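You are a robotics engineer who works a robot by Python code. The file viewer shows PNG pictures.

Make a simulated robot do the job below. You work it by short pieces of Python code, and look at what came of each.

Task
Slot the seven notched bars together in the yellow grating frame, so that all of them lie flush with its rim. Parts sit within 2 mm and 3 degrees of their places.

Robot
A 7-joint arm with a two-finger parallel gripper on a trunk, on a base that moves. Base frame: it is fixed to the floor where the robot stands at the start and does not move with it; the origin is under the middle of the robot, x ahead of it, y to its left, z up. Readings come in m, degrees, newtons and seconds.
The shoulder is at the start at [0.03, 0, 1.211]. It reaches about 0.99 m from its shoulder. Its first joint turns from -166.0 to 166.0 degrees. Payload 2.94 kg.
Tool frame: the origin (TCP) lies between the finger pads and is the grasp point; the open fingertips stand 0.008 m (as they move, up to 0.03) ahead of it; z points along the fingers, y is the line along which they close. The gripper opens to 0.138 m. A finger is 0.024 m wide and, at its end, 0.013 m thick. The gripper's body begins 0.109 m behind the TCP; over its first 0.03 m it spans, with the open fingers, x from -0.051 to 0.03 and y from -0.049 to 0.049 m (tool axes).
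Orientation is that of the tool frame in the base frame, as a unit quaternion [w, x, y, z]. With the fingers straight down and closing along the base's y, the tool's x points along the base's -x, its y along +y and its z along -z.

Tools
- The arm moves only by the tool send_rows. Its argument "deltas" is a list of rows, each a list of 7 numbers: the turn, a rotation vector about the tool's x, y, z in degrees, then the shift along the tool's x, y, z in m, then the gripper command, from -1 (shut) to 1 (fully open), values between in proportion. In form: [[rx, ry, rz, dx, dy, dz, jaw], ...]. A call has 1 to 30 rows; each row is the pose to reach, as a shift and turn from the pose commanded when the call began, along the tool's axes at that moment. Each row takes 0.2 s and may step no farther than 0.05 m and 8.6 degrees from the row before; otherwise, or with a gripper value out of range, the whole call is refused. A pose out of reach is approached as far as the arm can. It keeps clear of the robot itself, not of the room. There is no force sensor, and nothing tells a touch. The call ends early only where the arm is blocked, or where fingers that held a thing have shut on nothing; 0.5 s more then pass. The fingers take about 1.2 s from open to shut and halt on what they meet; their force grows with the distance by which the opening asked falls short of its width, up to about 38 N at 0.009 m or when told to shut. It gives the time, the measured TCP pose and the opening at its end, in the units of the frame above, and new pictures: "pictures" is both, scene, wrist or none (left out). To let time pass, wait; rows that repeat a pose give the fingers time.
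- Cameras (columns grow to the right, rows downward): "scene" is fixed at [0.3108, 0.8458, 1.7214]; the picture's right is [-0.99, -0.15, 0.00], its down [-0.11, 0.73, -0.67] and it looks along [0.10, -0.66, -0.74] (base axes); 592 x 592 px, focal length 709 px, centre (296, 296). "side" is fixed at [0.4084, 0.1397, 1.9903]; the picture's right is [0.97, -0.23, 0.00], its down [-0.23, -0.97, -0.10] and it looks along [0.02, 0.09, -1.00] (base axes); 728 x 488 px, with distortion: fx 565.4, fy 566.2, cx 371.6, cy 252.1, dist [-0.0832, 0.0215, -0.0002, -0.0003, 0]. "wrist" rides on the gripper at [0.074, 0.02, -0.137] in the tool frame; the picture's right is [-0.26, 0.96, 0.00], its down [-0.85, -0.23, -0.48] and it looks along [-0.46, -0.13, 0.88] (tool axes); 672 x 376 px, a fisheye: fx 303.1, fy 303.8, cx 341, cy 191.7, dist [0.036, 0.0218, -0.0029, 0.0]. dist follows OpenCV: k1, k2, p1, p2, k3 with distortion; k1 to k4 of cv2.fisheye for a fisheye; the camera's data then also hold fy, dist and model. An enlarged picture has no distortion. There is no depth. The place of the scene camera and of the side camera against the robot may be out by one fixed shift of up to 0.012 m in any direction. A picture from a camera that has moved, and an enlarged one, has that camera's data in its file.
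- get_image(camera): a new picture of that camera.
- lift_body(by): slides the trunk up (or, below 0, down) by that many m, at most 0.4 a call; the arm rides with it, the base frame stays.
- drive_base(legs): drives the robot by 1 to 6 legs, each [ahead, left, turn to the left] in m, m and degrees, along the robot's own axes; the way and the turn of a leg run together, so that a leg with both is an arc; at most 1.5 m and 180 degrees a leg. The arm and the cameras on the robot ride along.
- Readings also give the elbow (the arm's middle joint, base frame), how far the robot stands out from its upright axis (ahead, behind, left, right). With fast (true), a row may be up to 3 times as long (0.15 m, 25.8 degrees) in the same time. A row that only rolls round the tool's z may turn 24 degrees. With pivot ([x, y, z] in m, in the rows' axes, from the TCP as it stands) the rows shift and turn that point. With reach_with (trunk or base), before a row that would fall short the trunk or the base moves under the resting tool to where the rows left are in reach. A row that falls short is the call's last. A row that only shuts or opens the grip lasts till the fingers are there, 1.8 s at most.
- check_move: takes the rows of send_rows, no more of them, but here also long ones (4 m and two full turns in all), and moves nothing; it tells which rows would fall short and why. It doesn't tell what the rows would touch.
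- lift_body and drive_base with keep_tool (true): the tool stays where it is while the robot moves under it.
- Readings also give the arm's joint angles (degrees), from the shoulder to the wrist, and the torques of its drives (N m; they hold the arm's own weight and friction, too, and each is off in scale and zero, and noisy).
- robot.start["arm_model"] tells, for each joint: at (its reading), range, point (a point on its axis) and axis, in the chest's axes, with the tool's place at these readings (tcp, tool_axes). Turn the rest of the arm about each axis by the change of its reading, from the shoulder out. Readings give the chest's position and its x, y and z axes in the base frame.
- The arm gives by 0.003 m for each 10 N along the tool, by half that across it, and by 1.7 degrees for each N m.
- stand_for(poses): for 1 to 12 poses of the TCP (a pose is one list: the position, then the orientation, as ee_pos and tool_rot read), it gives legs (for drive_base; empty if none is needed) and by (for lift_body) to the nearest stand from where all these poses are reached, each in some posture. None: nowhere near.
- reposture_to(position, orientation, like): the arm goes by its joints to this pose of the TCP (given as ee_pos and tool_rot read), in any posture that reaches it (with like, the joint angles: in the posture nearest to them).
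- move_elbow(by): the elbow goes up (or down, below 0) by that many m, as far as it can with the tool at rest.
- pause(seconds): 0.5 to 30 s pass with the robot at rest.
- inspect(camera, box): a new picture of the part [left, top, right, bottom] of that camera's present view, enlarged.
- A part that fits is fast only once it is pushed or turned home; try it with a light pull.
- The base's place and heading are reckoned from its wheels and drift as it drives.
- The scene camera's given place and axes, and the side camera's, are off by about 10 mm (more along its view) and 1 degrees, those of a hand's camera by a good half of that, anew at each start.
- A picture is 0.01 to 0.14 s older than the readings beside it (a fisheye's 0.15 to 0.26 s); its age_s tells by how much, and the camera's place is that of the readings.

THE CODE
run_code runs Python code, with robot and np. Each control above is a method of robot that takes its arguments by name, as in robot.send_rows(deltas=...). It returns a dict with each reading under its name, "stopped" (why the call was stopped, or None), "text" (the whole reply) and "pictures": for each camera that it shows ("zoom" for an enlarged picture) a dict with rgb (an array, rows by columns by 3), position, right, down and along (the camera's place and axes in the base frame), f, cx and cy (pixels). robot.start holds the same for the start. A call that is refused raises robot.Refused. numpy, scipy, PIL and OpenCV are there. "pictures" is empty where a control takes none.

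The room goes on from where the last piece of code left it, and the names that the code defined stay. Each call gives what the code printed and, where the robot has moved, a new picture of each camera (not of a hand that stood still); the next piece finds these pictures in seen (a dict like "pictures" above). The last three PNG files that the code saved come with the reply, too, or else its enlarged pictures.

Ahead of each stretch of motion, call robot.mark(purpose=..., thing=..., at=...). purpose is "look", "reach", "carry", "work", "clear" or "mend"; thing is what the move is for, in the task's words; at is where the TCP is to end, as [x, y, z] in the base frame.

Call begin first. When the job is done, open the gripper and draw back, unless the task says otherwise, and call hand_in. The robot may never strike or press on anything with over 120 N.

Request:
begin()

```text
The code runs in /workdir/runs/start0.
time: 0.0
ee_pos: [0.2787, 0.3319, 1.2519]
tool_rot: [-0.008, 0.025, 1.0, -0.017]
width: 0.1375
joint angles: [-45.0, 6.7, 9.0, 95.5, -1.3, 80.0, 57.0]
joint torques: [0.37, -12.56, 0.04, -7.29, -0.02, 0.02, -0.11]
elbow: [0.0763, 0.0561, 1.5646]
trunk travel left (down, up): [-0.431, 0.023]
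robot x, y, heading: [-0.0001, 0.0062, -0.1]
stands out: [0.335, 0.283, 0.427, 0.283]
chest position: [0.0001, -0.0004, 1.2114]
chest axes: [[1.0, 0.0, 0.0], [0.0, 1.0, 0.0], [0.0, 0.0, 1.0]]
at 0 s; pictures: scene, wrist, side
```

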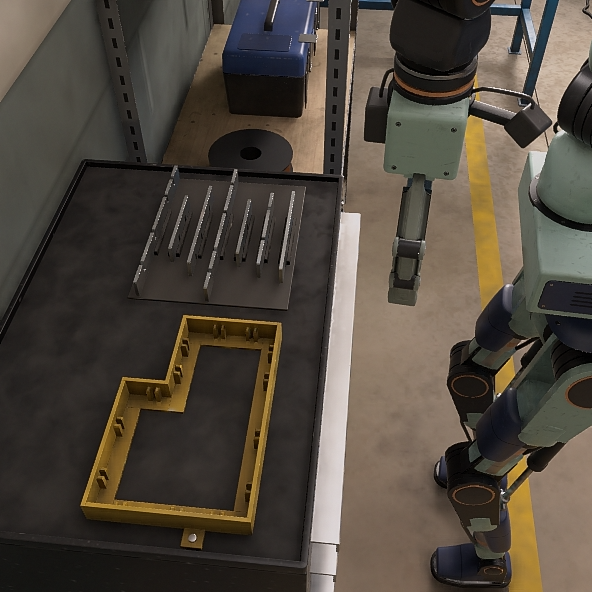

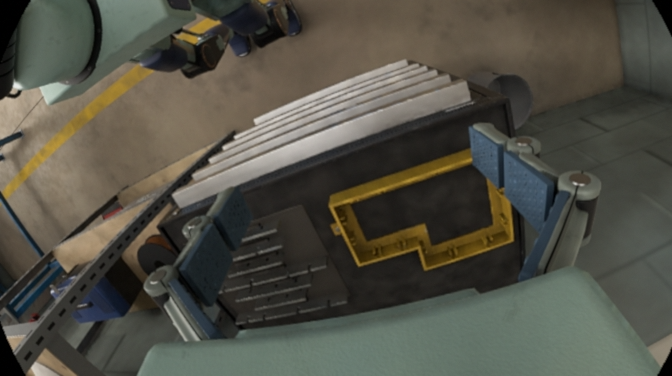

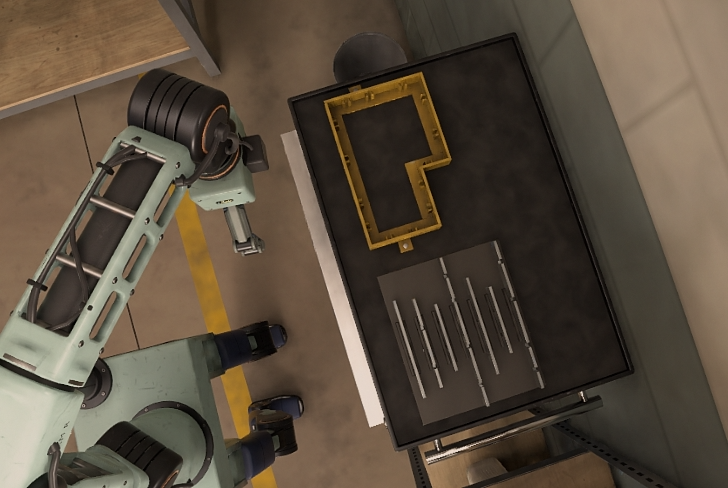

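```python
from PIL import Image
import cv2, json
print({k:(v if k!='pictures' else None) for k,v in robot.start.items() if k!='text'})
for k,v in robot.start['pictures'].items():
    print(k,{a:(b if a!='rgb' else b.shape) for a,b in v.items()})
z1=robot.inspect(camera='scene',box=[120,150,310,320])
z2=robot.inspect(camera='side',box=[370,230,560,430])
z3=robot.inspect(camera='side',box=[300,60,490,260])
for z in (z1,z2,z3):
    print(z['text']); print({a:(b if a!='rgb' else b.shape) for a,b in z['pictures']['zoom'].items()})
```

```text
{'stopped': None, 'time': 0.0, 'ee_pos': [0.2787, 0.3319, 1.2519], 'tool_rot': [-0.008, 0.025, 1.0, -0.017], 'width': 0.1375, 'joint angles': [-45.0, 6.7, 9.0, 95.5, -1.3, 80.0, 57.0], 'joint torques': [0.37, -12.56, 0.04, -7.29, -0.02, 0.02, -0.11], 'elbow': [0.0763, 0.0561, 1.5646], 'trunk travel left (down, up)': [-0.431, 0.023], 'robot x, y, heading': [-0.0001, 0.0062, -0.1], 'stands out': [0.335, 0.283, 0.427, 0.283], 'chest position': [0.0001, -0.0004, 1.2114], 'chest axes': [[1.0, 0.0, 0.0], [0.0, 1.0, 0.0], [0.0, 0.0, 1.0]], 'pictures': None, 'arm_model': {'at': [-44.96, 6.75, 9.04, 95.49, -1.34, 79.96, 57.04], 'range': [[-164.0, 164.0], [-84.0, 118.0], [-147.0, 147.0], [2.0, 147.0], [-164.0, 164.0], [-115.0, 115.0], [-172.0, 172.0]], 'point': [[0.03, 0.0, -0.14], [0.03, 0.0, 0.0], [0.039, 0.009, 0.1073], [0.0799, 0.0574, 0.3535], [0.1487, 0.1516, 0.3634], [0.2849, 0.3402, 0.3133], [0.2837, 0.338, 0.2433]], 'axis': [[0.0, 0.0, -1.0], [-0.7066, 0.7077, 0.0], [0.0831, 0.083, 0.9931], [-0.8083, 0.5885, 0.0185], [0.5723, 0.7925, -0.2106], [-0.8113, 0.5847, -0.0044], [-0.018, -0.0325, -0.9993]], 'slides': [False, False, False, False, False, False, False], 'tcp': [0.28, 0.3314, 0.0415], 'tool_axes': [[-0.9986, 0.0496, 0.0163], [0.049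, 0.9982, -0.0333], [-0.018, -0.0325, -0.9993]]}}
scene {'position': array([0.3108, 0.8458, 1.7214]), 'right': array([-0.9884, -0.1522,  0.    ]), 'down': array([-0.1131,  0.7344, -0.6692]), 'along': array([ 0.1018, -0.6614, -0.7431]), 'f': 709.4, 'cx': 296.0, 'cy': 296.0, 'age_s': 0.08, 'rgb': (592, 592, 3)}
wrist {'position': array([0.2095, 0.3592, 1.3901]), 'right': array([ 0.3081,  0.9507, -0.037 ]), 'down': array([ 0.8449, -0.2555,  0.4701]), 'along': array([ 0.4374, -0.1761, -0.8818]), 'f': 303.1, 'cx': 341.0, 'cy': 191.7, 'fy': 303.8, 'dist': array([ 0.036 ,  0.0218, -0.0029,  0.    ]), 'model': 'fisheye', 'age_s': 0.219, 'rgb': (376, 672, 3)}
side {'position': array([0.4084, 0.1397, 1.9903]), 'right': array([ 0.9726, -0.2326,  0.    ]), 'down': array([-0.2315, -0.968 , -0.0966]), 'along': array([ 0.0225,  0.094 , -0.9953]), 'f': 565.4, 'cx': 371.6, 'cy': 252.1, 'fy': 566.2, 'dist': array([-0.0832,  0.0215, -0.0002, -0.0003,  0.    ]), 'model': 'radial', 'age_s': 0.115, 'rgb': (488, 728, 3)}
3.12 times; it has an f, cx and cy of its own
{'position': array([0.3108, 0.8458, 1.7214]), 'right': array([-0.9884, -0.1522,  0.    ]), 'down': array([-0.1131,  0.7344, -0.6692]), 'along': array([ 0.1018, -0.6614, -0.7431]), 'f': 2210.2, 'cx': 548.4, 'cy': 486.1, 'age_s': 0.08, 'rgb': (592, 592, 3)}
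2.39 times; it has an f, cx and cy of its own
{'position': array([0.4084, 0.1397, 1.9903]), 'right': array([ 0.9726, -0.2326,  0.    ]), 'down': array([-0.2315, -0.968 , -0.0966]), 'along': array([ 0.0225,  0.094 , -0.9953]), 'f': 1351.0, 'cx': 136.7, 'cy': 53.1, 'age_s': 0.115, 'rgb': (485, 728, 3)}
2.40 times; it has an f, cx and cy of its own
{'position': array([0.4084, 0.1397, 1.9903]), 'right': array([ 0.9726, -0.2326,  0.    ]), 'down': array([-0.2315, -0.968 , -0.0966]), 'along': array([ 0.0225,  0.094 , -0.9953]), 'f': 1356.9, 'cx': 306.7, 'cy': 466.2, 'age_s': 0.115, 'rgb': (485, 728, 3)}
at 0 s; pictures: 002_zoom.png, 003_zoom.png, 004_zoom.png
```

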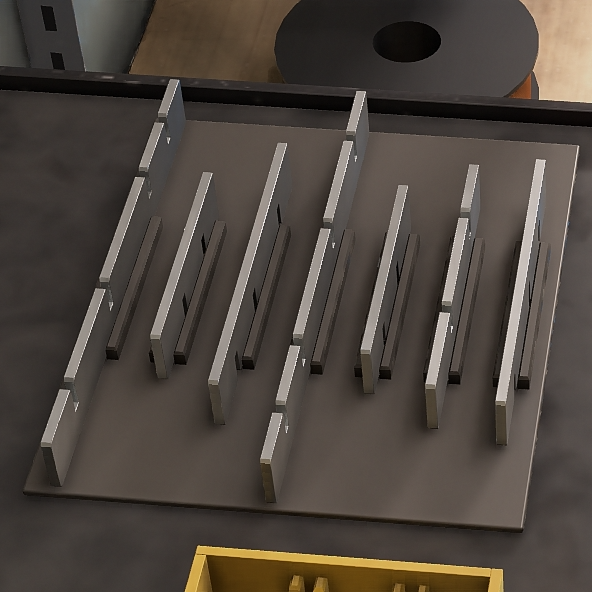

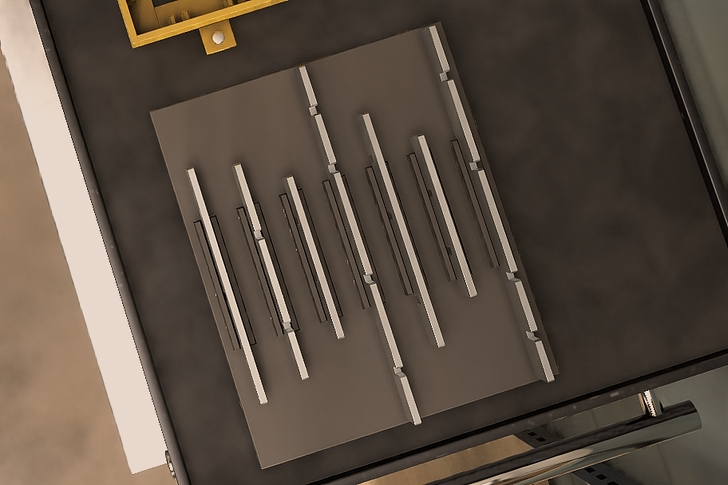

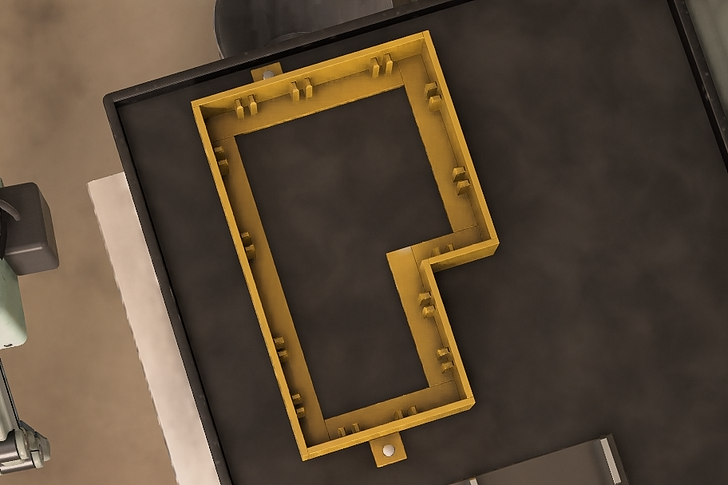

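```python
Z={}
def zoom(name,cam,box):
    z=robot.inspect(camera=cam,box=box)
    p=z['pictures']['zoom']; Z[name]=p
    Image.fromarray(p['rgb']).save(name+'.png')
    print(name,z['text'],p['f'],p['cx'],p['cy'],p['rgb'].shape)
    return p
zoom('sc_b1','scene',[125,155,225,255])
zoom('sc_b2','scene',[125,215,225,315])
zoom('sc_b3','scene',[205,180,305,280])
```

```text
sc_b1 5.92 times; it has an f, cx and cy of its own 4199.4 1012.3 834.7 (592, 592, 3)
sc_b2 5.92 times; it has an f, cx and cy of its own 4199.4 1012.3 479.5 (592, 592, 3)
sc_b3 5.92 times; it has an f, cx and cy of its own 4199.4 538.7 686.7 (592, 592, 3)
at 0 s; pictures: sc_b1.png, sc_b2.png, sc_b3.png
```

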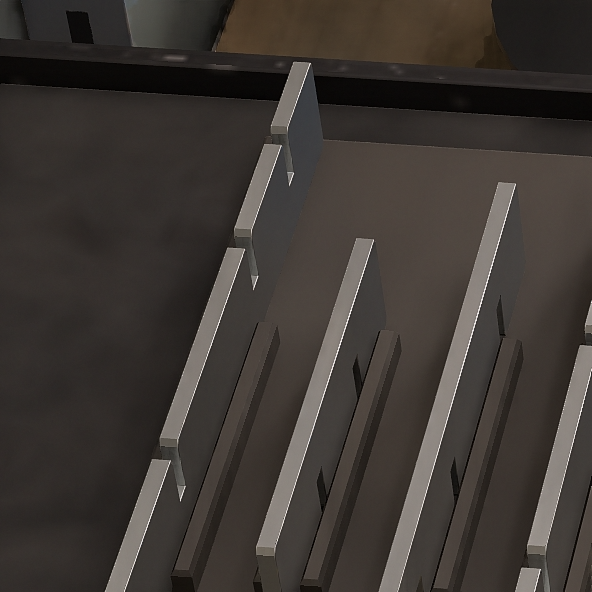

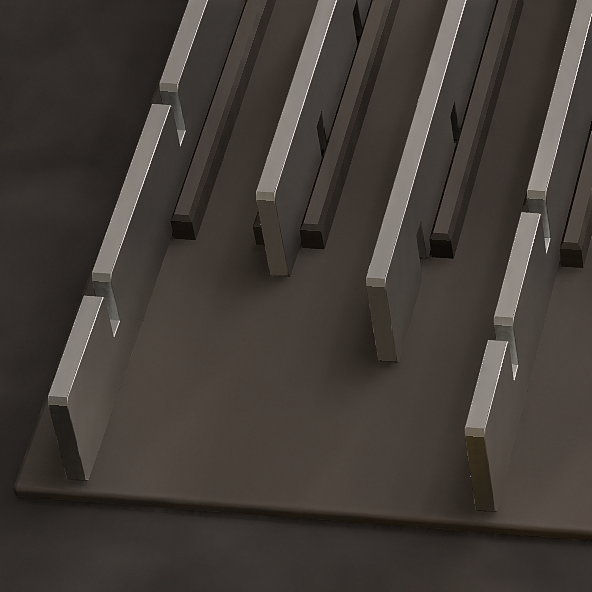

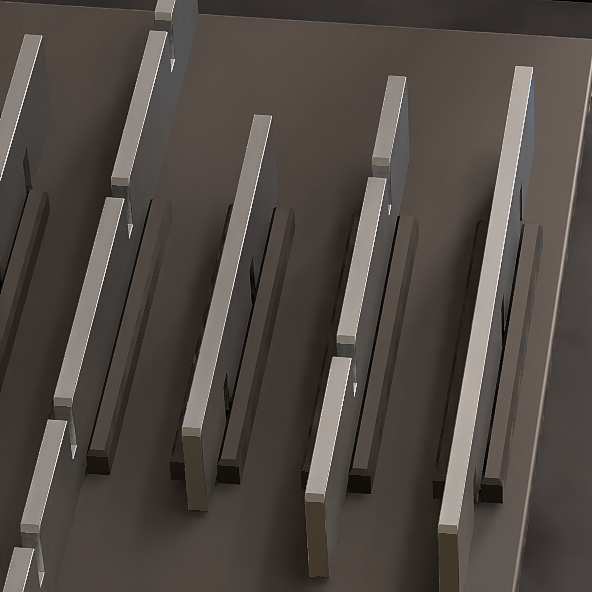

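```python
zoom('sc_f0','scene',[65,305,305,545])
zoom('sc_f1','scene',[165,305,295,435])
zoom('sc_f2','scene',[75,370,205,500])
```

```text
sc_f0 2.47 times; it has an f, cx and cy of its own 1749.7 569.8 -22.2 (592, 592, 3)
sc_f1 4.55 times; it has an f, cx and cy of its own 3230.3 596.6 -41.0 (592, 592, 3)
sc_f2 4.55 times; it has an f, cx and cy of its own 3230.3 1006.4 -337.0 (592, 592, 3)
at 0 s; pictures: sc_f0.png, sc_f1.png, sc_f2.png
```

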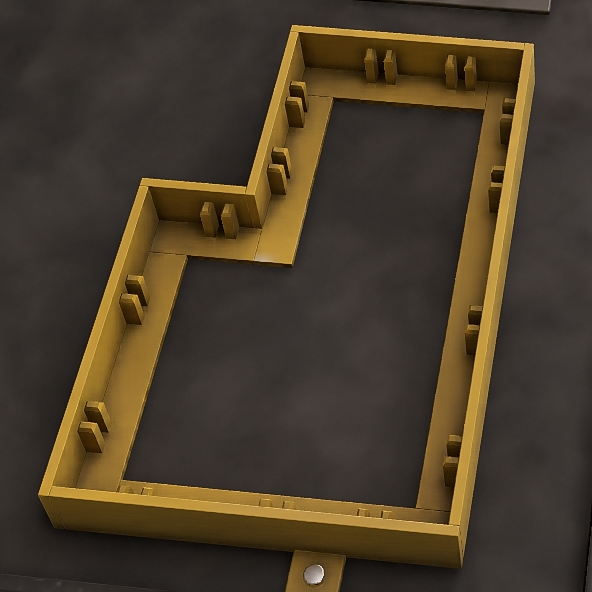

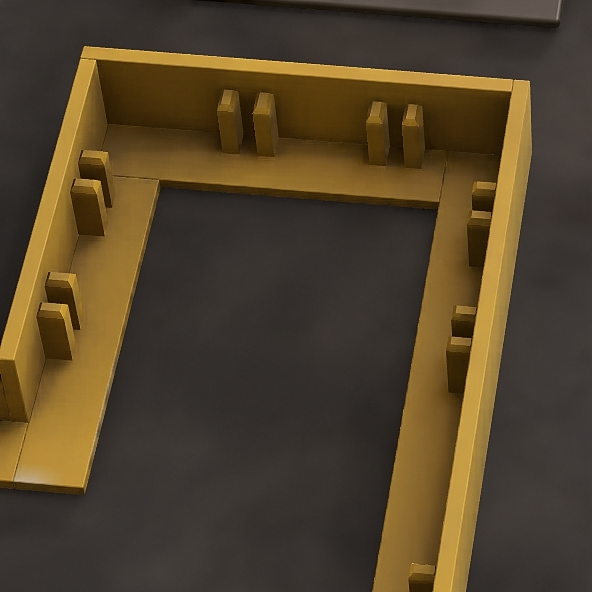

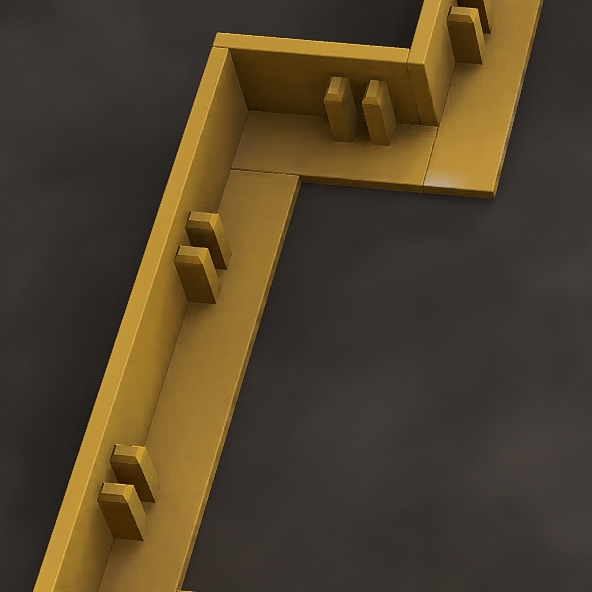

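```python
zoom('si_f1','side',[315,65,455,159])
zoom('si_f2','side',[325,115,465,209])
zoom('si_f3','side',[335,170,475,264])
```

```text
si_f1 5.07 times; it has an f, cx and cy of its own 2868.7 294.9 958.1 (485, 728, 3)
si_f2 5.12 times; it has an f, cx and cy of its own 2892.5 243.1 705.3 (485, 728, 3)
si_f3 5.15 times; it has an f, cx and cy of its own 2911.3 190.8 424.0 (485, 728, 3)
at 0 s; pictures: si_f1.png, si_f2.png, si_f3.png
```

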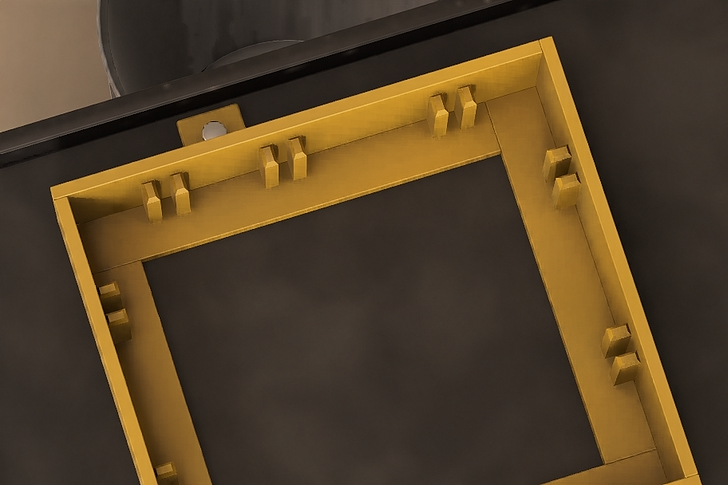

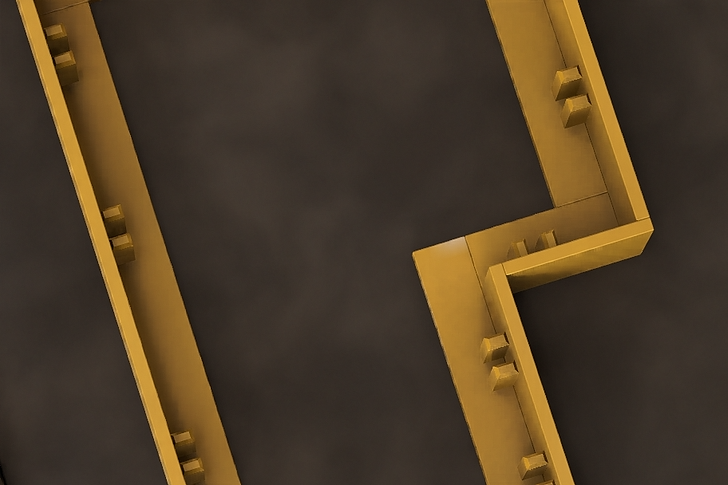

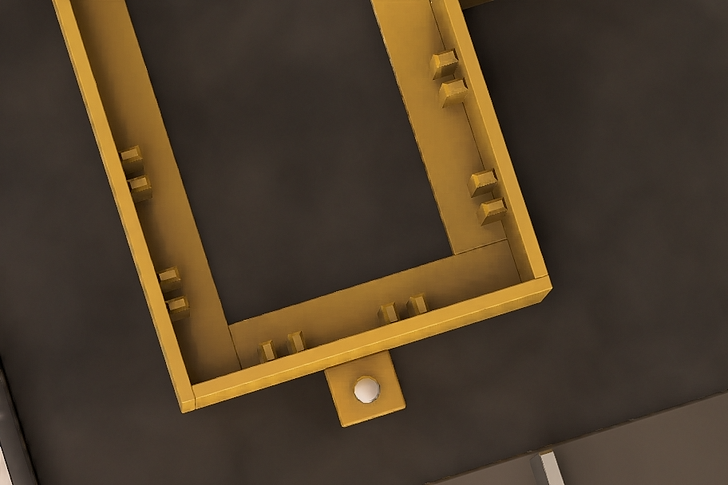

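```python
zoom('si_b1','side',[375,235,525,335])
zoom('si_b2','side',[385,280,535,380])
zoom('si_b3','side',[405,320,555,420])
```

```text
si_b1 4.81 times; it has an f, cx and cy of its own 2721.1 -16.5 82.8 (485, 728, 3)
si_b2 4.79 times; it has an f, cx and cy of its own 2707.8 -63.9 -133.6 (485, 728, 3)
si_b3 4.74 times; it has an f, cx and cy of its own 2677.8 -156.9 -321.9 (485, 728, 3)
at 0 s; pictures: si_b1.png, si_b2.png, si_b3.png
```

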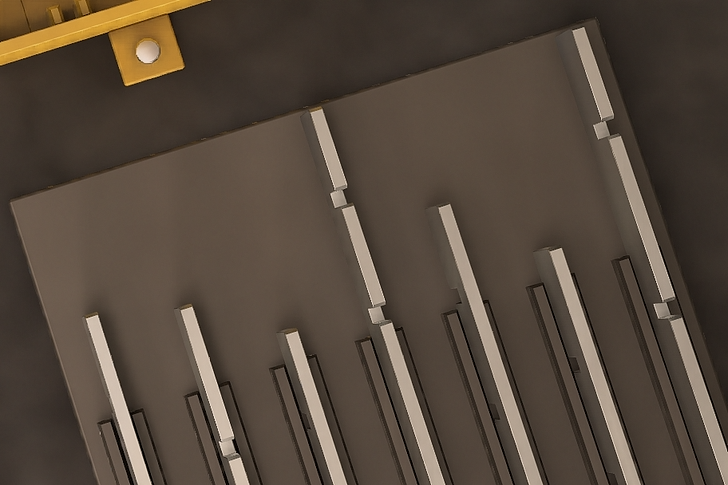

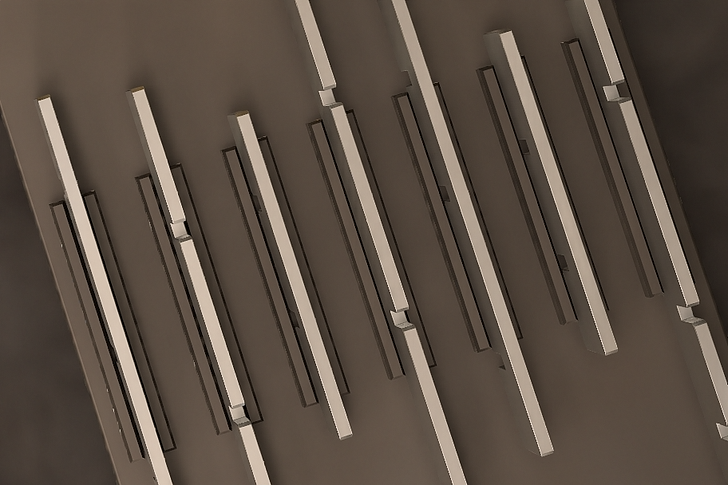

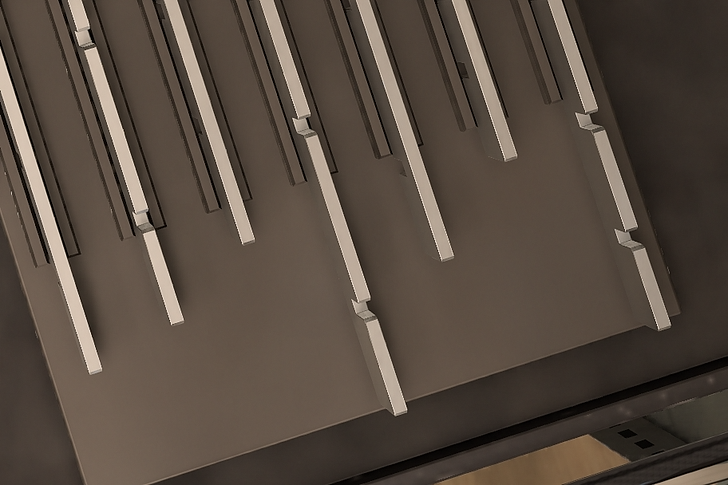

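```python
from scipy.spatial.transform import Rotation as Rot
from scipy.optimize import least_squares
np.set_printoptions(precision=4,suppress=True,linewidth=150)
def camR(p):
    M=np.array([p['right'],p['down'],p['along']]).T
    u,s,vt=np.linalg.svd(M); return u@vt
def ray(p,u,v):
    if p.get('model')=='fisheye':
        K=np.array([[p['f'],0,p['cx']],[0,p['fy'],p['cy']],[0,0,1]])
        x=cv2.fisheye.undistortPoints(np.array([[[u,v]]],float),K,np.array(p['dist'],float)).ravel()
    elif p.get('model')=='radial':
        K=np.array([[p['f'],0,p['cx']],[0,p['fy'],p['cy']],[0,0,1]])
        x=cv2.undistortPoints(np.array([[[u,v]]],float),K,np.array(p['dist'],float)).ravel()
    else:
        x=np.array([(u-p['cx'])/p['f'],(v-p['cy'])/p['f']])
    d=camR(p)@np.array([x[0],x[1],1]); return np.array(p['position']),d/np.linalg.norm(d)
def tri(rays):
    A=np.zeros((3,3));b=np.zeros(3)
    for o,d in rays:
        M=np.eye(3)-np.outer(d,d);A+=M;b+=M@o
    X=np.linalg.solve(A,b)
    return X,[np.linalg.norm(np.cross(X-o,d)) for o,d in rays]
def onz(p,u,v,z):
    o,d=ray(p,u,v); return o+d*(z-o[2])/d[2]
obs={'A':[('si_f1',51,187),('sc_f0',463,535)],
'B':[('si_f1',552,37),('sc_f0',39,493)],
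'C':[('si_f2',654,229),('sc_f2',217,33)],
'D':[('si_f2',505,275),('sc_f2',409,48)],
'E':[('si_f3',552,287),('sc_f1',84,46)],
'F':[('si_f3',181,401),('sc_f1',529,81)],
'ledge1':[('si_f3',455,254),('sc_f1',160,180)],
'ledge2':[('si_f3',228,324),('sc_f1',438,202)],
'ledge3':[('si_f2',412,252),('sc_f2',495,191)],
'b7+':[('si_b1',578,29),('sc_b2',58,401)],
'b7-':[('si_b3',664,329),('sc_b1',302,63)],
'b4+':[('si_b1',316,110),('sc_b2',475,432)],
'b1+':[('si_b2',44,98),('sc_b3',448,529)],
'b1-':[('si_b3',95,373),('sc_b3',524,67)],
'tray':[('si_b1',596,17),('sc_b2',15,485)],
}
for k,v in obs.items():
    X,e=tri([ray(Z[n],u,w) for n,u,w in v]); print(k,X,np.array(e))
```

```text
A [0.409  0.5257 0.9891] [0.0016 0.0016]
B [0.5976 0.5366 0.9925] [0.0012 0.0012]
C [0.6086 0.364  0.9899] [0.0028 0.0028]
D [0.5542 0.3605 0.9894] [0.0022 0.0022]
E [0.5607 0.2509 0.9879] [0.0035 0.0035]
F [0.4268 0.2427 0.986 ] [0.0029 0.0029]
ledge1 [0.5347 0.2741 0.9574] [0.0034 0.0034]
ledge2 [0.4503 0.2688 0.9563] [0.0028 0.0028]
ledge3 [0.5277 0.3834 0.959 ] [0.0024 0.0024]
b7+ [0.6459 0.2016 0.9867] [0.0045 0.0045]
b7- [ 0.6627 -0.0714  0.9837] [0.0068 0.0068]
b4+ [0.5446 0.1953 0.9854] [0.004 0.004]
b1+ [0.4459 0.141  0.9831] [0.0041 0.0041]
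b1- [ 0.4564 -0.0382  0.9805] [0.0054 0.0054]
tray [0.6603 0.2062 0.9592] [0.0046 0.0046]
at 0 s; pictures: none, as the robot has not moved
```

```python
import time
def zq(name,cam,box):
    p=robot.inspect(camera=cam,box=[int(b) for b in box])['pictures']['zoom']; p['cam']=cam; Z[name]=p; return p
def mosaic(cam,box,name):
    w,h=(98,98) if cam=='scene' else (120,80)
    f0=709.4 if cam=='scene' else 565.4
    F=f0*6
    nx=int(np.ceil((box[2]-box[0]-w)/(w-10)))+1; ny=int(np.ceil((box[3]-box[1]-h)/(h-10)))+1
    tiles=[]
    for x in np.linspace(box[0],box[2]-w,max(nx,1)):
        for y in np.linspace(box[1],box[3]-h,max(ny,1)):
            x=int(x);y=int(y)
            tiles.append(robot.inspect(camera=cam,box=[x,y,x+w,y+h])['pictures']['zoom'])
    x0=min(-t['cx']/t['f'] for t in tiles); x1=max((t['rgb'].shape[1]-t['cx'])/t['f'] for t in tiles)
    y0=min(-t['cy']/t['f'] for t in tiles); y1=max((t['rgb'].shape[0]-t['cy'])/t['f'] for t in tiles)
    W=int((x1-x0)*F);H=int((y1-y0)*F);cx=-x0*F;cy=-y0*F
    acc=np.zeros((H,W,3),np.float32);ws=np.zeros((H,W),np.float32)
    for t in tiles:
        s=F/t['f']
        # pixel-corner convention: centre of pixel i is i+0.5
        M=np.array([[s,0,cx+s*(0.5-t['cx'])-0.5],[0,s,cy+s*(0.5-t['cy'])-0.5]])
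        hh,ww=t['rgb'].shape[:2]
        wt=np.outer(np.minimum(np.minimum(np.arange(hh),np.arange(hh)[::-1]),50),np.minimum(np.minimum(np.arange(ww),np.arange(ww)[::-1]),50)).astype(np.float32)
        wv=cv2.warpAffine(wt,M,(W,H))
        acc+=cv2.warpAffine(t['rgb'].astype(np.float32),M,(W,H),flags=cv2.INTER_CUBIC,borderMode=cv2.BORDER_REPLICATE)*wv[...,None]; ws+=wv
    img=np.clip(acc/np.maximum(ws,1e-6)[...,None],0,255).astype(np.uint8)
    p={k:tiles[0][k] for k in('position','right','down','along')}; p.update(f=F,cx=cx,cy=cy,rgb=img,cam=cam)
    Z[name]=p; return p
t=time.time()
a=mosaic('scene',[70,155,315,555],'SC0'); b=mosaic('side',[315,62,555,432],'SI0')
print(time.time()-t,a['rgb'].shape,b['rgb'].shape)
Image.fromarray(a['rgb']).save('SC0.png');Image.fromarray(b['rgb']).save('SI0.png')
```

```text
17.04085946083069 (2400, 1470, 3) (2255, 1469, 3)
at 0 s; pictures: none, as the robot has not moved
```

View /workdir/runs/start0/SC0.png

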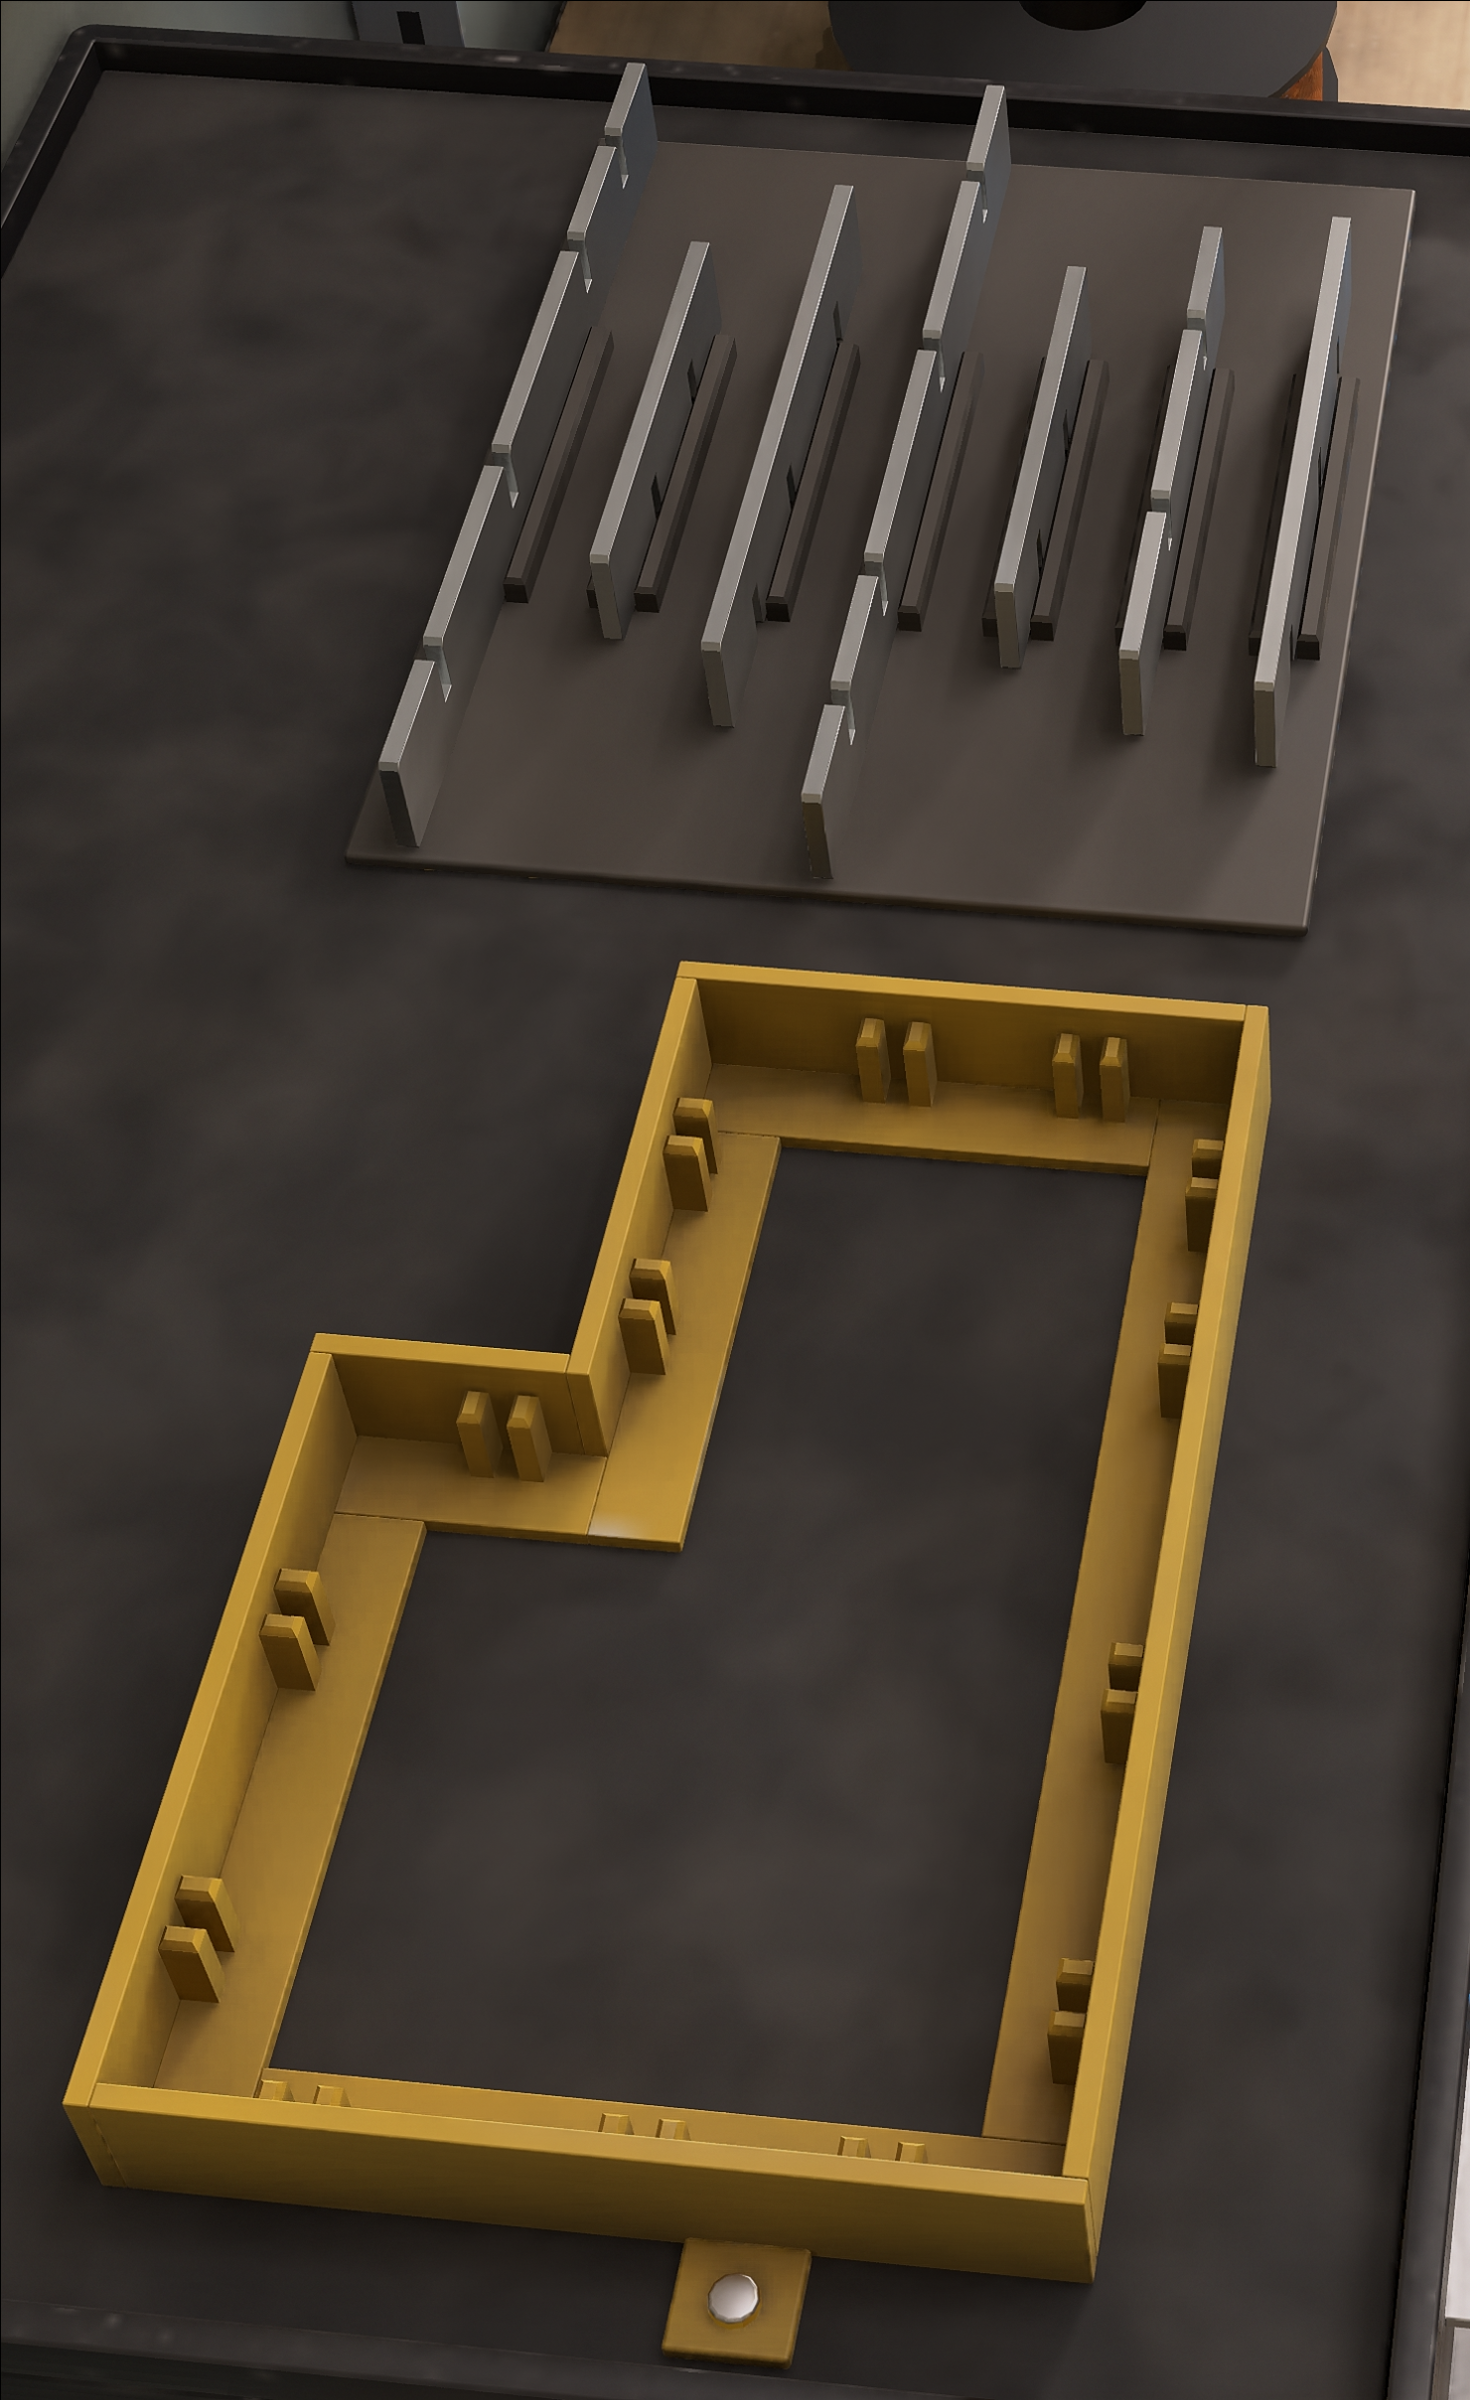

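View /workdir/runs/start0/SI0.png

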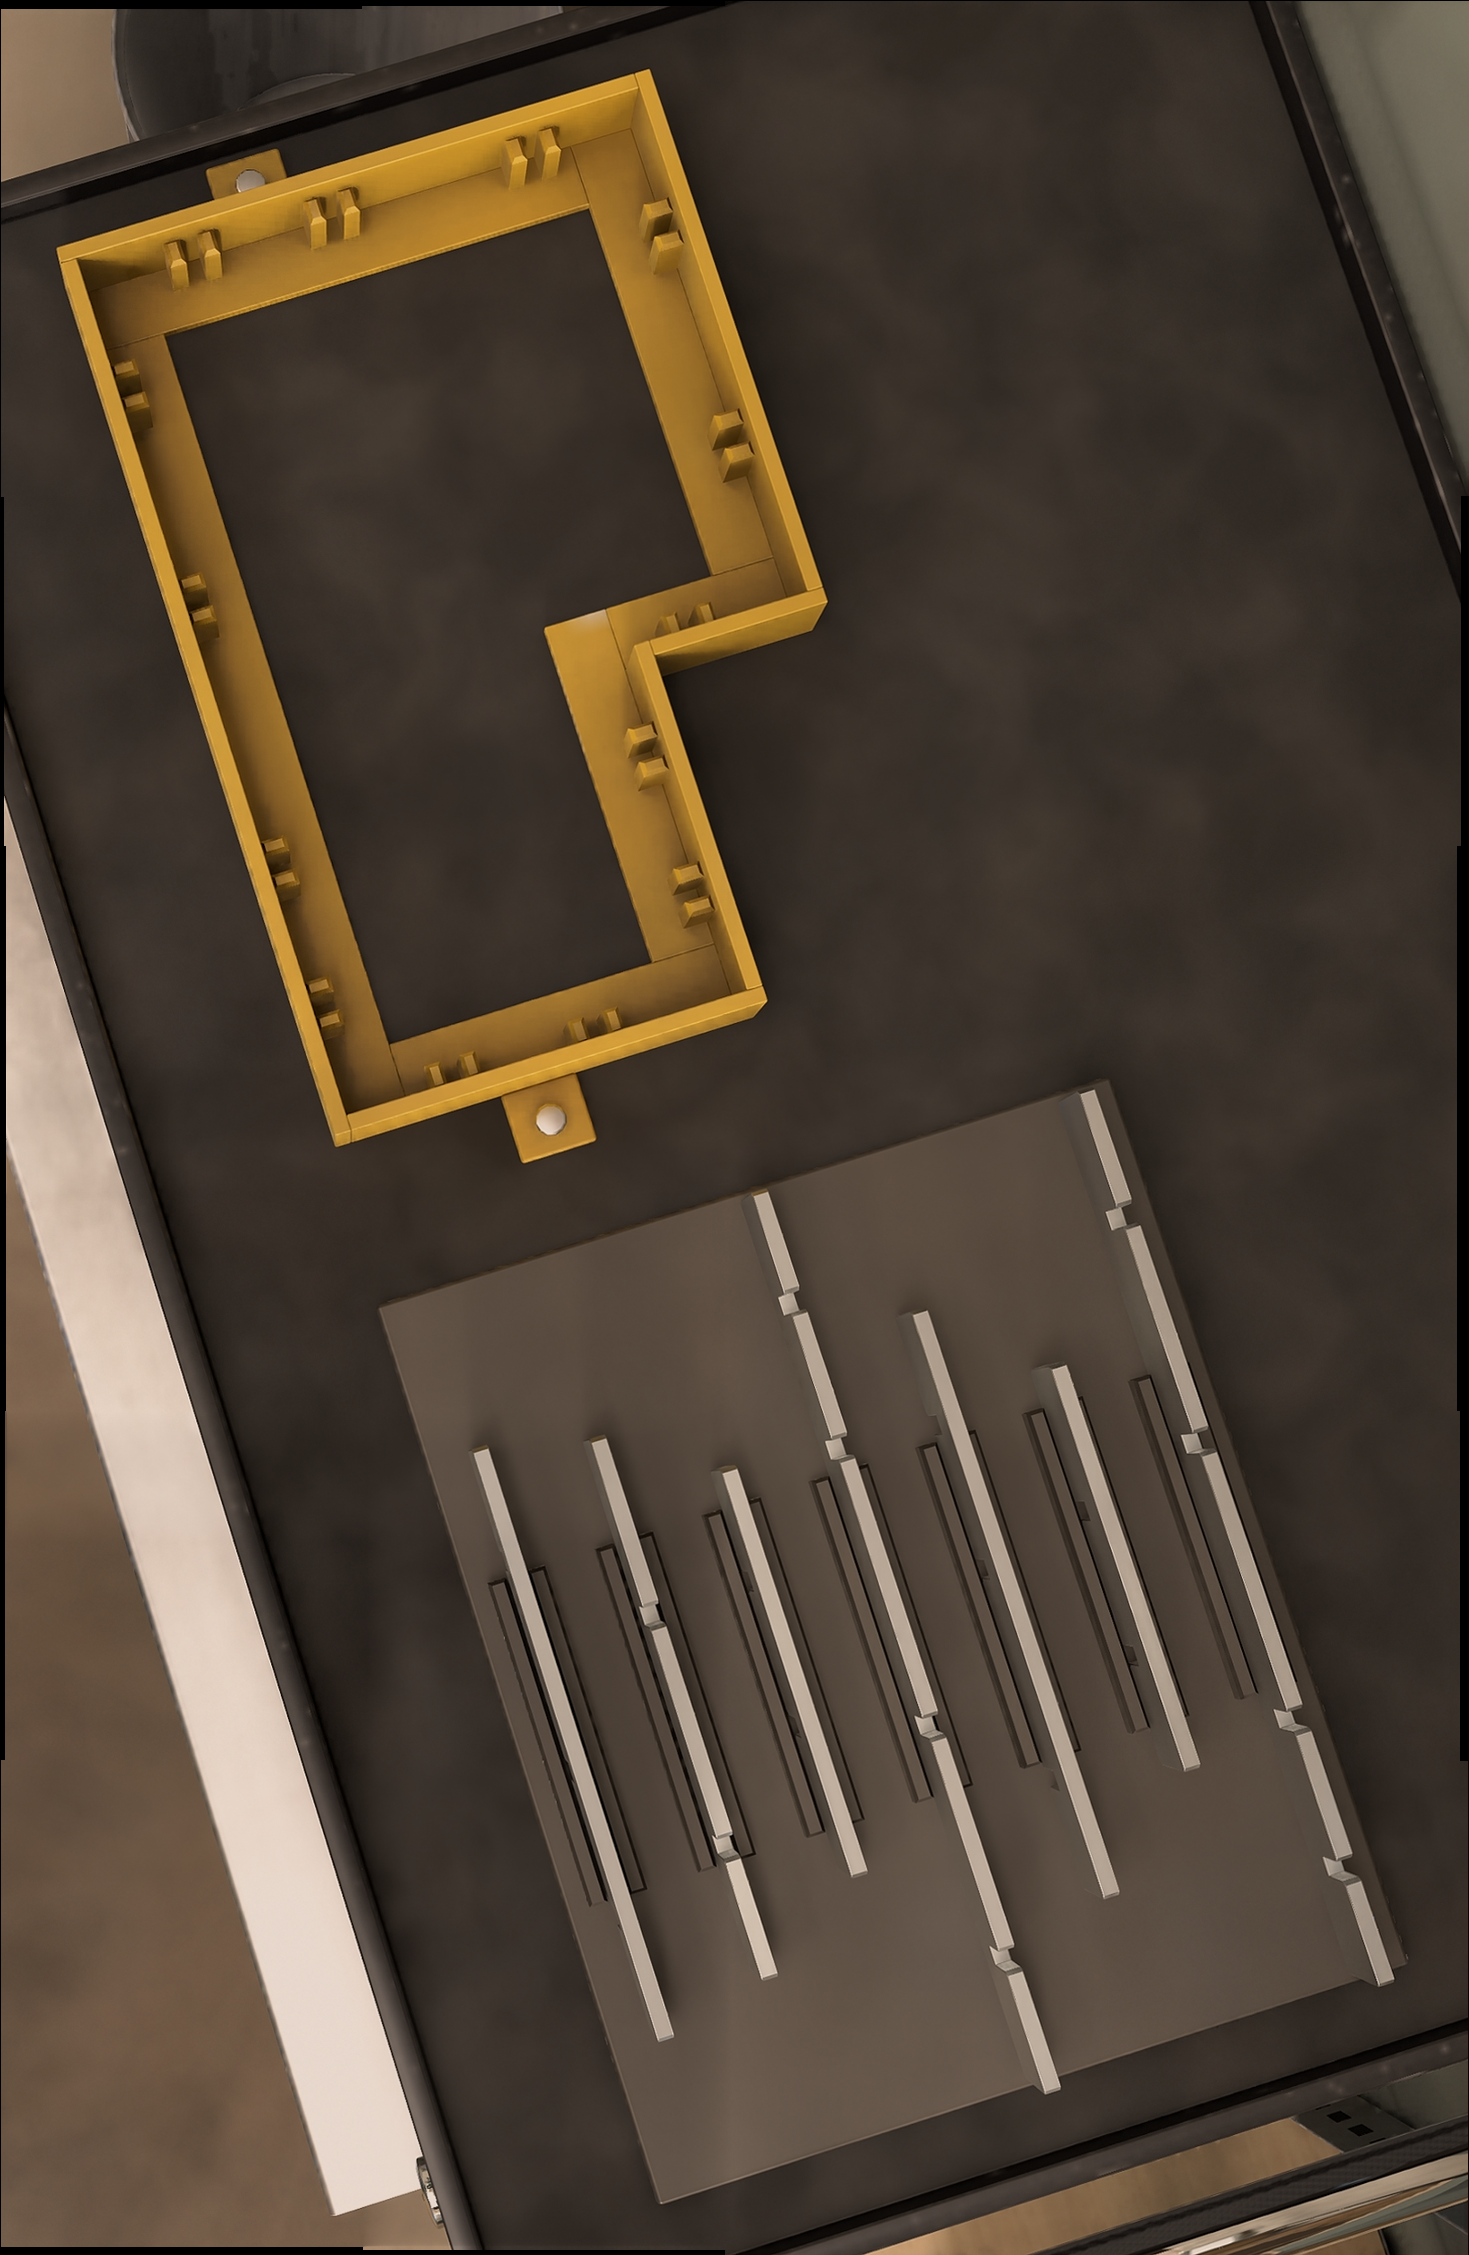

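```python
def Rz(a): 
    c,s=np.cos(a),np.sin(a); return np.array([[c,-s,0],[s,c,0],[0,0,1]])
P=dict(fx=0.432,fy=0.248,fz=0.988,fa=0.06,t=0.005,W1=0.179,W2=0.124,L=0.273,S=0.11,g=0.02,h=0.03,e=0.003,bz=0.985)
for c in('scene','side'):
    for k in 'xyzabc': P[c+k]=0.
def campose(p,P):
    c=p['cam']
    return np.array(p['position'])+[P[c+'x'],P[c+'y'],P[c+'z']], Rot.from_rotvec([P[c+'a'],P[c+'b'],P[c+'c']]).as_matrix()@camR(p)
def proj(p,X,P):
    o,R=campose(p,P); Y=(np.atleast_2d(X)-o)@R
    return np.c_[p['f']*Y[:,0]/Y[:,2]+p['cx']-0.5,p['f']*Y[:,1]/Y[:,2]+p['cy']-0.5]
def fr(P,X): return np.atleast_2d(X)@Rz(P['fa']).T+[P['fx'],P['fy'],P['fz']]
def loop(P,o,z):
    W1,W2,L,S=P['W1'],P['W2'],P['L'],P['S']
    return dict(F=[-o,-o,z],E=[W2+o,-o,z],D=[W2+o,S-o,z],C=[W1+o,S-o,z],B=[W1+o,L+o,z],A=[-o,L+o,z])
def loops(P): return dict(ot=loop(P,P['t'],0),it=loop(P,0,0),lt=loop(P,-P['g'],-P['h']),ib=loop(P,0,-P['h']),ob=loop(P,P['t'],-P['h']-P['e']),lb=loop(P,-P['g'],-P['h']-P['e']))
pk={'SC0':dict(ot=dict(F=(1268,1007),E=(681,962),D=(570,1355),C=(316,1333),B=(63,2103),A=(1085,2204)),
 it=dict(F=(1245,1021),E=(696,978),D=(589,1375),C=(332,1354),B=(97,2084),A=(1063,2176)),
 lt=dict(F=(1148,1167),E=(779,1137),D=(681,1543),C=(423,1522),B=(263,2068),A=(983,2137)),
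 ib=dict(E=(712,1065),C=(357,1436),D=(608,1456)),ob=dict(B=(104,2184),A=(1093,2283))),
 'SI0':dict(ot=dict(A=(57,248),B=(650,69),C=(827,602),D=(654,654),E=(767,1001),F=(333,1133)),
 it=dict(A=(75,261),B=(639,87),C=(809,592),D=(636,646),E=(749,990),F=(344,1116)),
 lt=dict(A=(163,334),B=(588,204),C=(712,575),D=(544,629),E=(653,962),F=(389,1043)),ob=dict(F=(337,1146),E=(757,1017),C=(813,630)))}
bk={'SC0':{7:[(636,64),(389,763)],6:[(700,242),(599,555)],5:[(844,186),(711,643)],4:[(995,86),(811,794)],3:[(1076,267),(1004,584)],2:[(1212,227),(1129,650)],1:[(1341,218),(1264,683)]},
'SI0':{7:[(1386,1980),(1087,1092)],6:[(1192,1766),(1059,1368)],5:[(1111,1893),(920,1313)],4:[(1052,2088),(760,1194)],3:[(859,1872),(729,1470)],2:[(769,1974),(598,1440)],1:[(665,2036),(480,1449)]}}
for i in range(1,8):
    a,b=[onz(Z['SI0'],*q,0.984) for q in bk['SI0'][i]]
    P[f'b{i}x'],P[f'b{i}y']=(a+b)[:2]/2; P[f'b{i}a']=np.arctan2(-(b-a)[0],(b-a)[1]); P[f'b{i}l']=np.linalg.norm(b-a)
def bar(P,i,X): return np.atleast_2d(X)@Rz(P[f'b{i}a']).T+[P[f'b{i}x'],P[f'b{i}y'],P['bz']]
def prior(P):
    return [P[c+k]/0.01 for c in('scene','side') for k in 'xyz']+[P[c+k]/0.012 for c in('scene','side') for k in 'abc']
def res0(P):
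    r=[];Ls=loops(P)
    for n in pk:
        for l in pk[n]:
            for c,uv in pk[n][l].items(): r+=list(proj(Z[n],fr(P,Ls[l][c]),P)[0]-uv)
        for i in bk[n]:
            r+=list((proj(Z[n],bar(P,i,[[0,-P[f'b{i}l']/2,0],[0,P[f'b{i}l']/2,0]]),P)-bk[n][i]).ravel())
    return np.array(r+prior(P))
def solve(fn,P,keys,**kw):
    def f(x):
        Q=dict(P);Q.update(zip(keys,x));return fn(Q)
    s=least_squares(f,[P[k] for k in keys],x_scale=0.001,diff_step=None,**kw)
    Q=dict(P);Q.update(zip(keys,s.x))
    try: sd=dict(zip(keys,np.sqrt(np.diag(np.linalg.inv(s.jac.T@s.jac)))))
    except Exception: sd={}
    return Q,s,sd
P,s,sd=solve(res0,P,list(P))
print(np.sqrt(np.mean(s.fun**2)),np.abs(s.fun).max())
for k in P: print(k,round(P[k],4),round(sd[k],4),end=' | ')
```

```text
0.7294543304423564 2.807015206079086
fx 0.4344 0.0076 | fy 0.2482 0.0086 | fz 0.9951 0.0176 | fa 0.0588 0.0078 | t 0.0046 0.0001 | W1 0.1791 0.0034 | W2 0.1245 0.0023 | L 0.2729 0.0051 | S 0.1089 0.002 | g 0.02 0.0004 | h 0.03 0.0006 | e 0.0033 0.0003 | bz 0.9952 0.0176 | scenex -0.0015 0.0077 | sceney 0.0007 0.0097 | scenez 0.0025 0.0075 | scenea -0.0048 0.0011 | sceneb -0.0043 0.0011 | scenec 0.0087 0.0078 | sidex 0.0015 0.0077 | sidey -0.0007 0.0097 | sidez -0.0025 0.0075 | sidea 0.0033 0.002 | sideb 0.0021 0.0026 | sidec -0.0102 0.0078 | b1x 0.4537 0.0082 | b1y 0.0561 0.0109 | b1a 0.0581 0.008 | b1l 0.1754 0.0033 | b2x 0.4875 0.0084 | b2y 0.0579 0.0109 | b2a 0.0589 0.008 | b2l 0.1601 0.003 | b3x 0.5211 0.0086 | b3y 0.0599 0.0109 | b3a 0.0589 0.0081 | b3l 0.1207 0.0023 | b4x 0.5548 0.0088 | b4y 0.0618 0.011 | b4a 0.0581 0.0079 | b4l 0.2691 0.0051 | b5x 0.5884 0.0091 | b5y 0.0637 0.011 | b5a 0.0577 0.008 | b5l 0.175 0.0033 | b6x 0.6221 0.0094 | b6y 0.0655 0.011 | b6a 0.058 0.0082 | b6l 0.1204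 0.0023 | b7x 0.6557 0.0097 | b7y 0.0678 0.011 | b7a 0.0579 0.0079 | b7l 0.2689 0.0051 |
at 0 s; pictures: none, as the robot has not moved
```

```python
def rect(p,fn,ar,br,res=0.0002,P_=None):
    a=np.arange(ar[0],ar[1],res);b=np.arange(br[1],br[0],-res)
    A,B=np.meshgrid(a,b);X=fn(A.ravel(),B.ravel())
    uv=proj(p,X,P_ or P).astype(np.float32)
    return cv2.remap(p['rgb'],uv[:,0].reshape(A.shape),uv[:,1].reshape(A.shape),cv2.INTER_CUBIC)
def ticks(im,ar,br,res,step=0.01):
    im=np.ascontiguousarray(im)
    for a in np.arange(np.ceil(ar[0]/step)*step,ar[1],step):
        x=int(round((a-ar[0])/res));cv2.line(im,(x,0),(x,8),(0,255,0),1);cv2.putText(im,'%d'%round(a*1000),(x-10,20),0,0.35,(0,255,0),1)
    for b in np.arange(np.ceil(br[0]/step)*step,br[1],step):
        y=int(round((br[1]-b)/res));cv2.line(im,(0,y),(8,y),(0,255,0),1);cv2.putText(im,'%d'%round(b*1000),(10,y+4),0,0.35,(0,255,0),1)
    return im
def gam(im,g=0.7): return (255*(im/255.)**g).astype(np.uint8)
ims=[]
for i in range(1,8):
    im=rect(Z['SC0'],lambda a,b:bar(P,i,np.c_[a*0-0.0025,a,b]),(-0.145,0.145),(-0.034,0.008))
    ims.append(ticks(gam(im),(-0.145,0.145),(-0.034,0.008),0.0002))
Image.fromarray(np.vstack(ims)).save('sides.png')
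ims=[]
for i in range(1,8):
    im=rect(Z['SI0'],lambda a,b:bar(P,i,np.c_[b,a,a*0]),(-0.145,0.145),(-0.016,0.012))
    ims.append(ticks(gam(im),(-0.145,0.145),(-0.016,0.012),0.0002))
Image.fromarray(np.vstack(ims)).save('tops.png')
im=rect(Z['SI0'],lambda a,b:fr(P,np.c_[a,b,a*0-0.008]),(-0.015,0.195),(-0.015,0.29))
Image.fromarray(ticks(im,(-0.015,0.195),(-0.015,0.29),0.0002)).save('frame.png')
```

```text
at 0 s; pictures: sides.png, tops.png, frame.png
```

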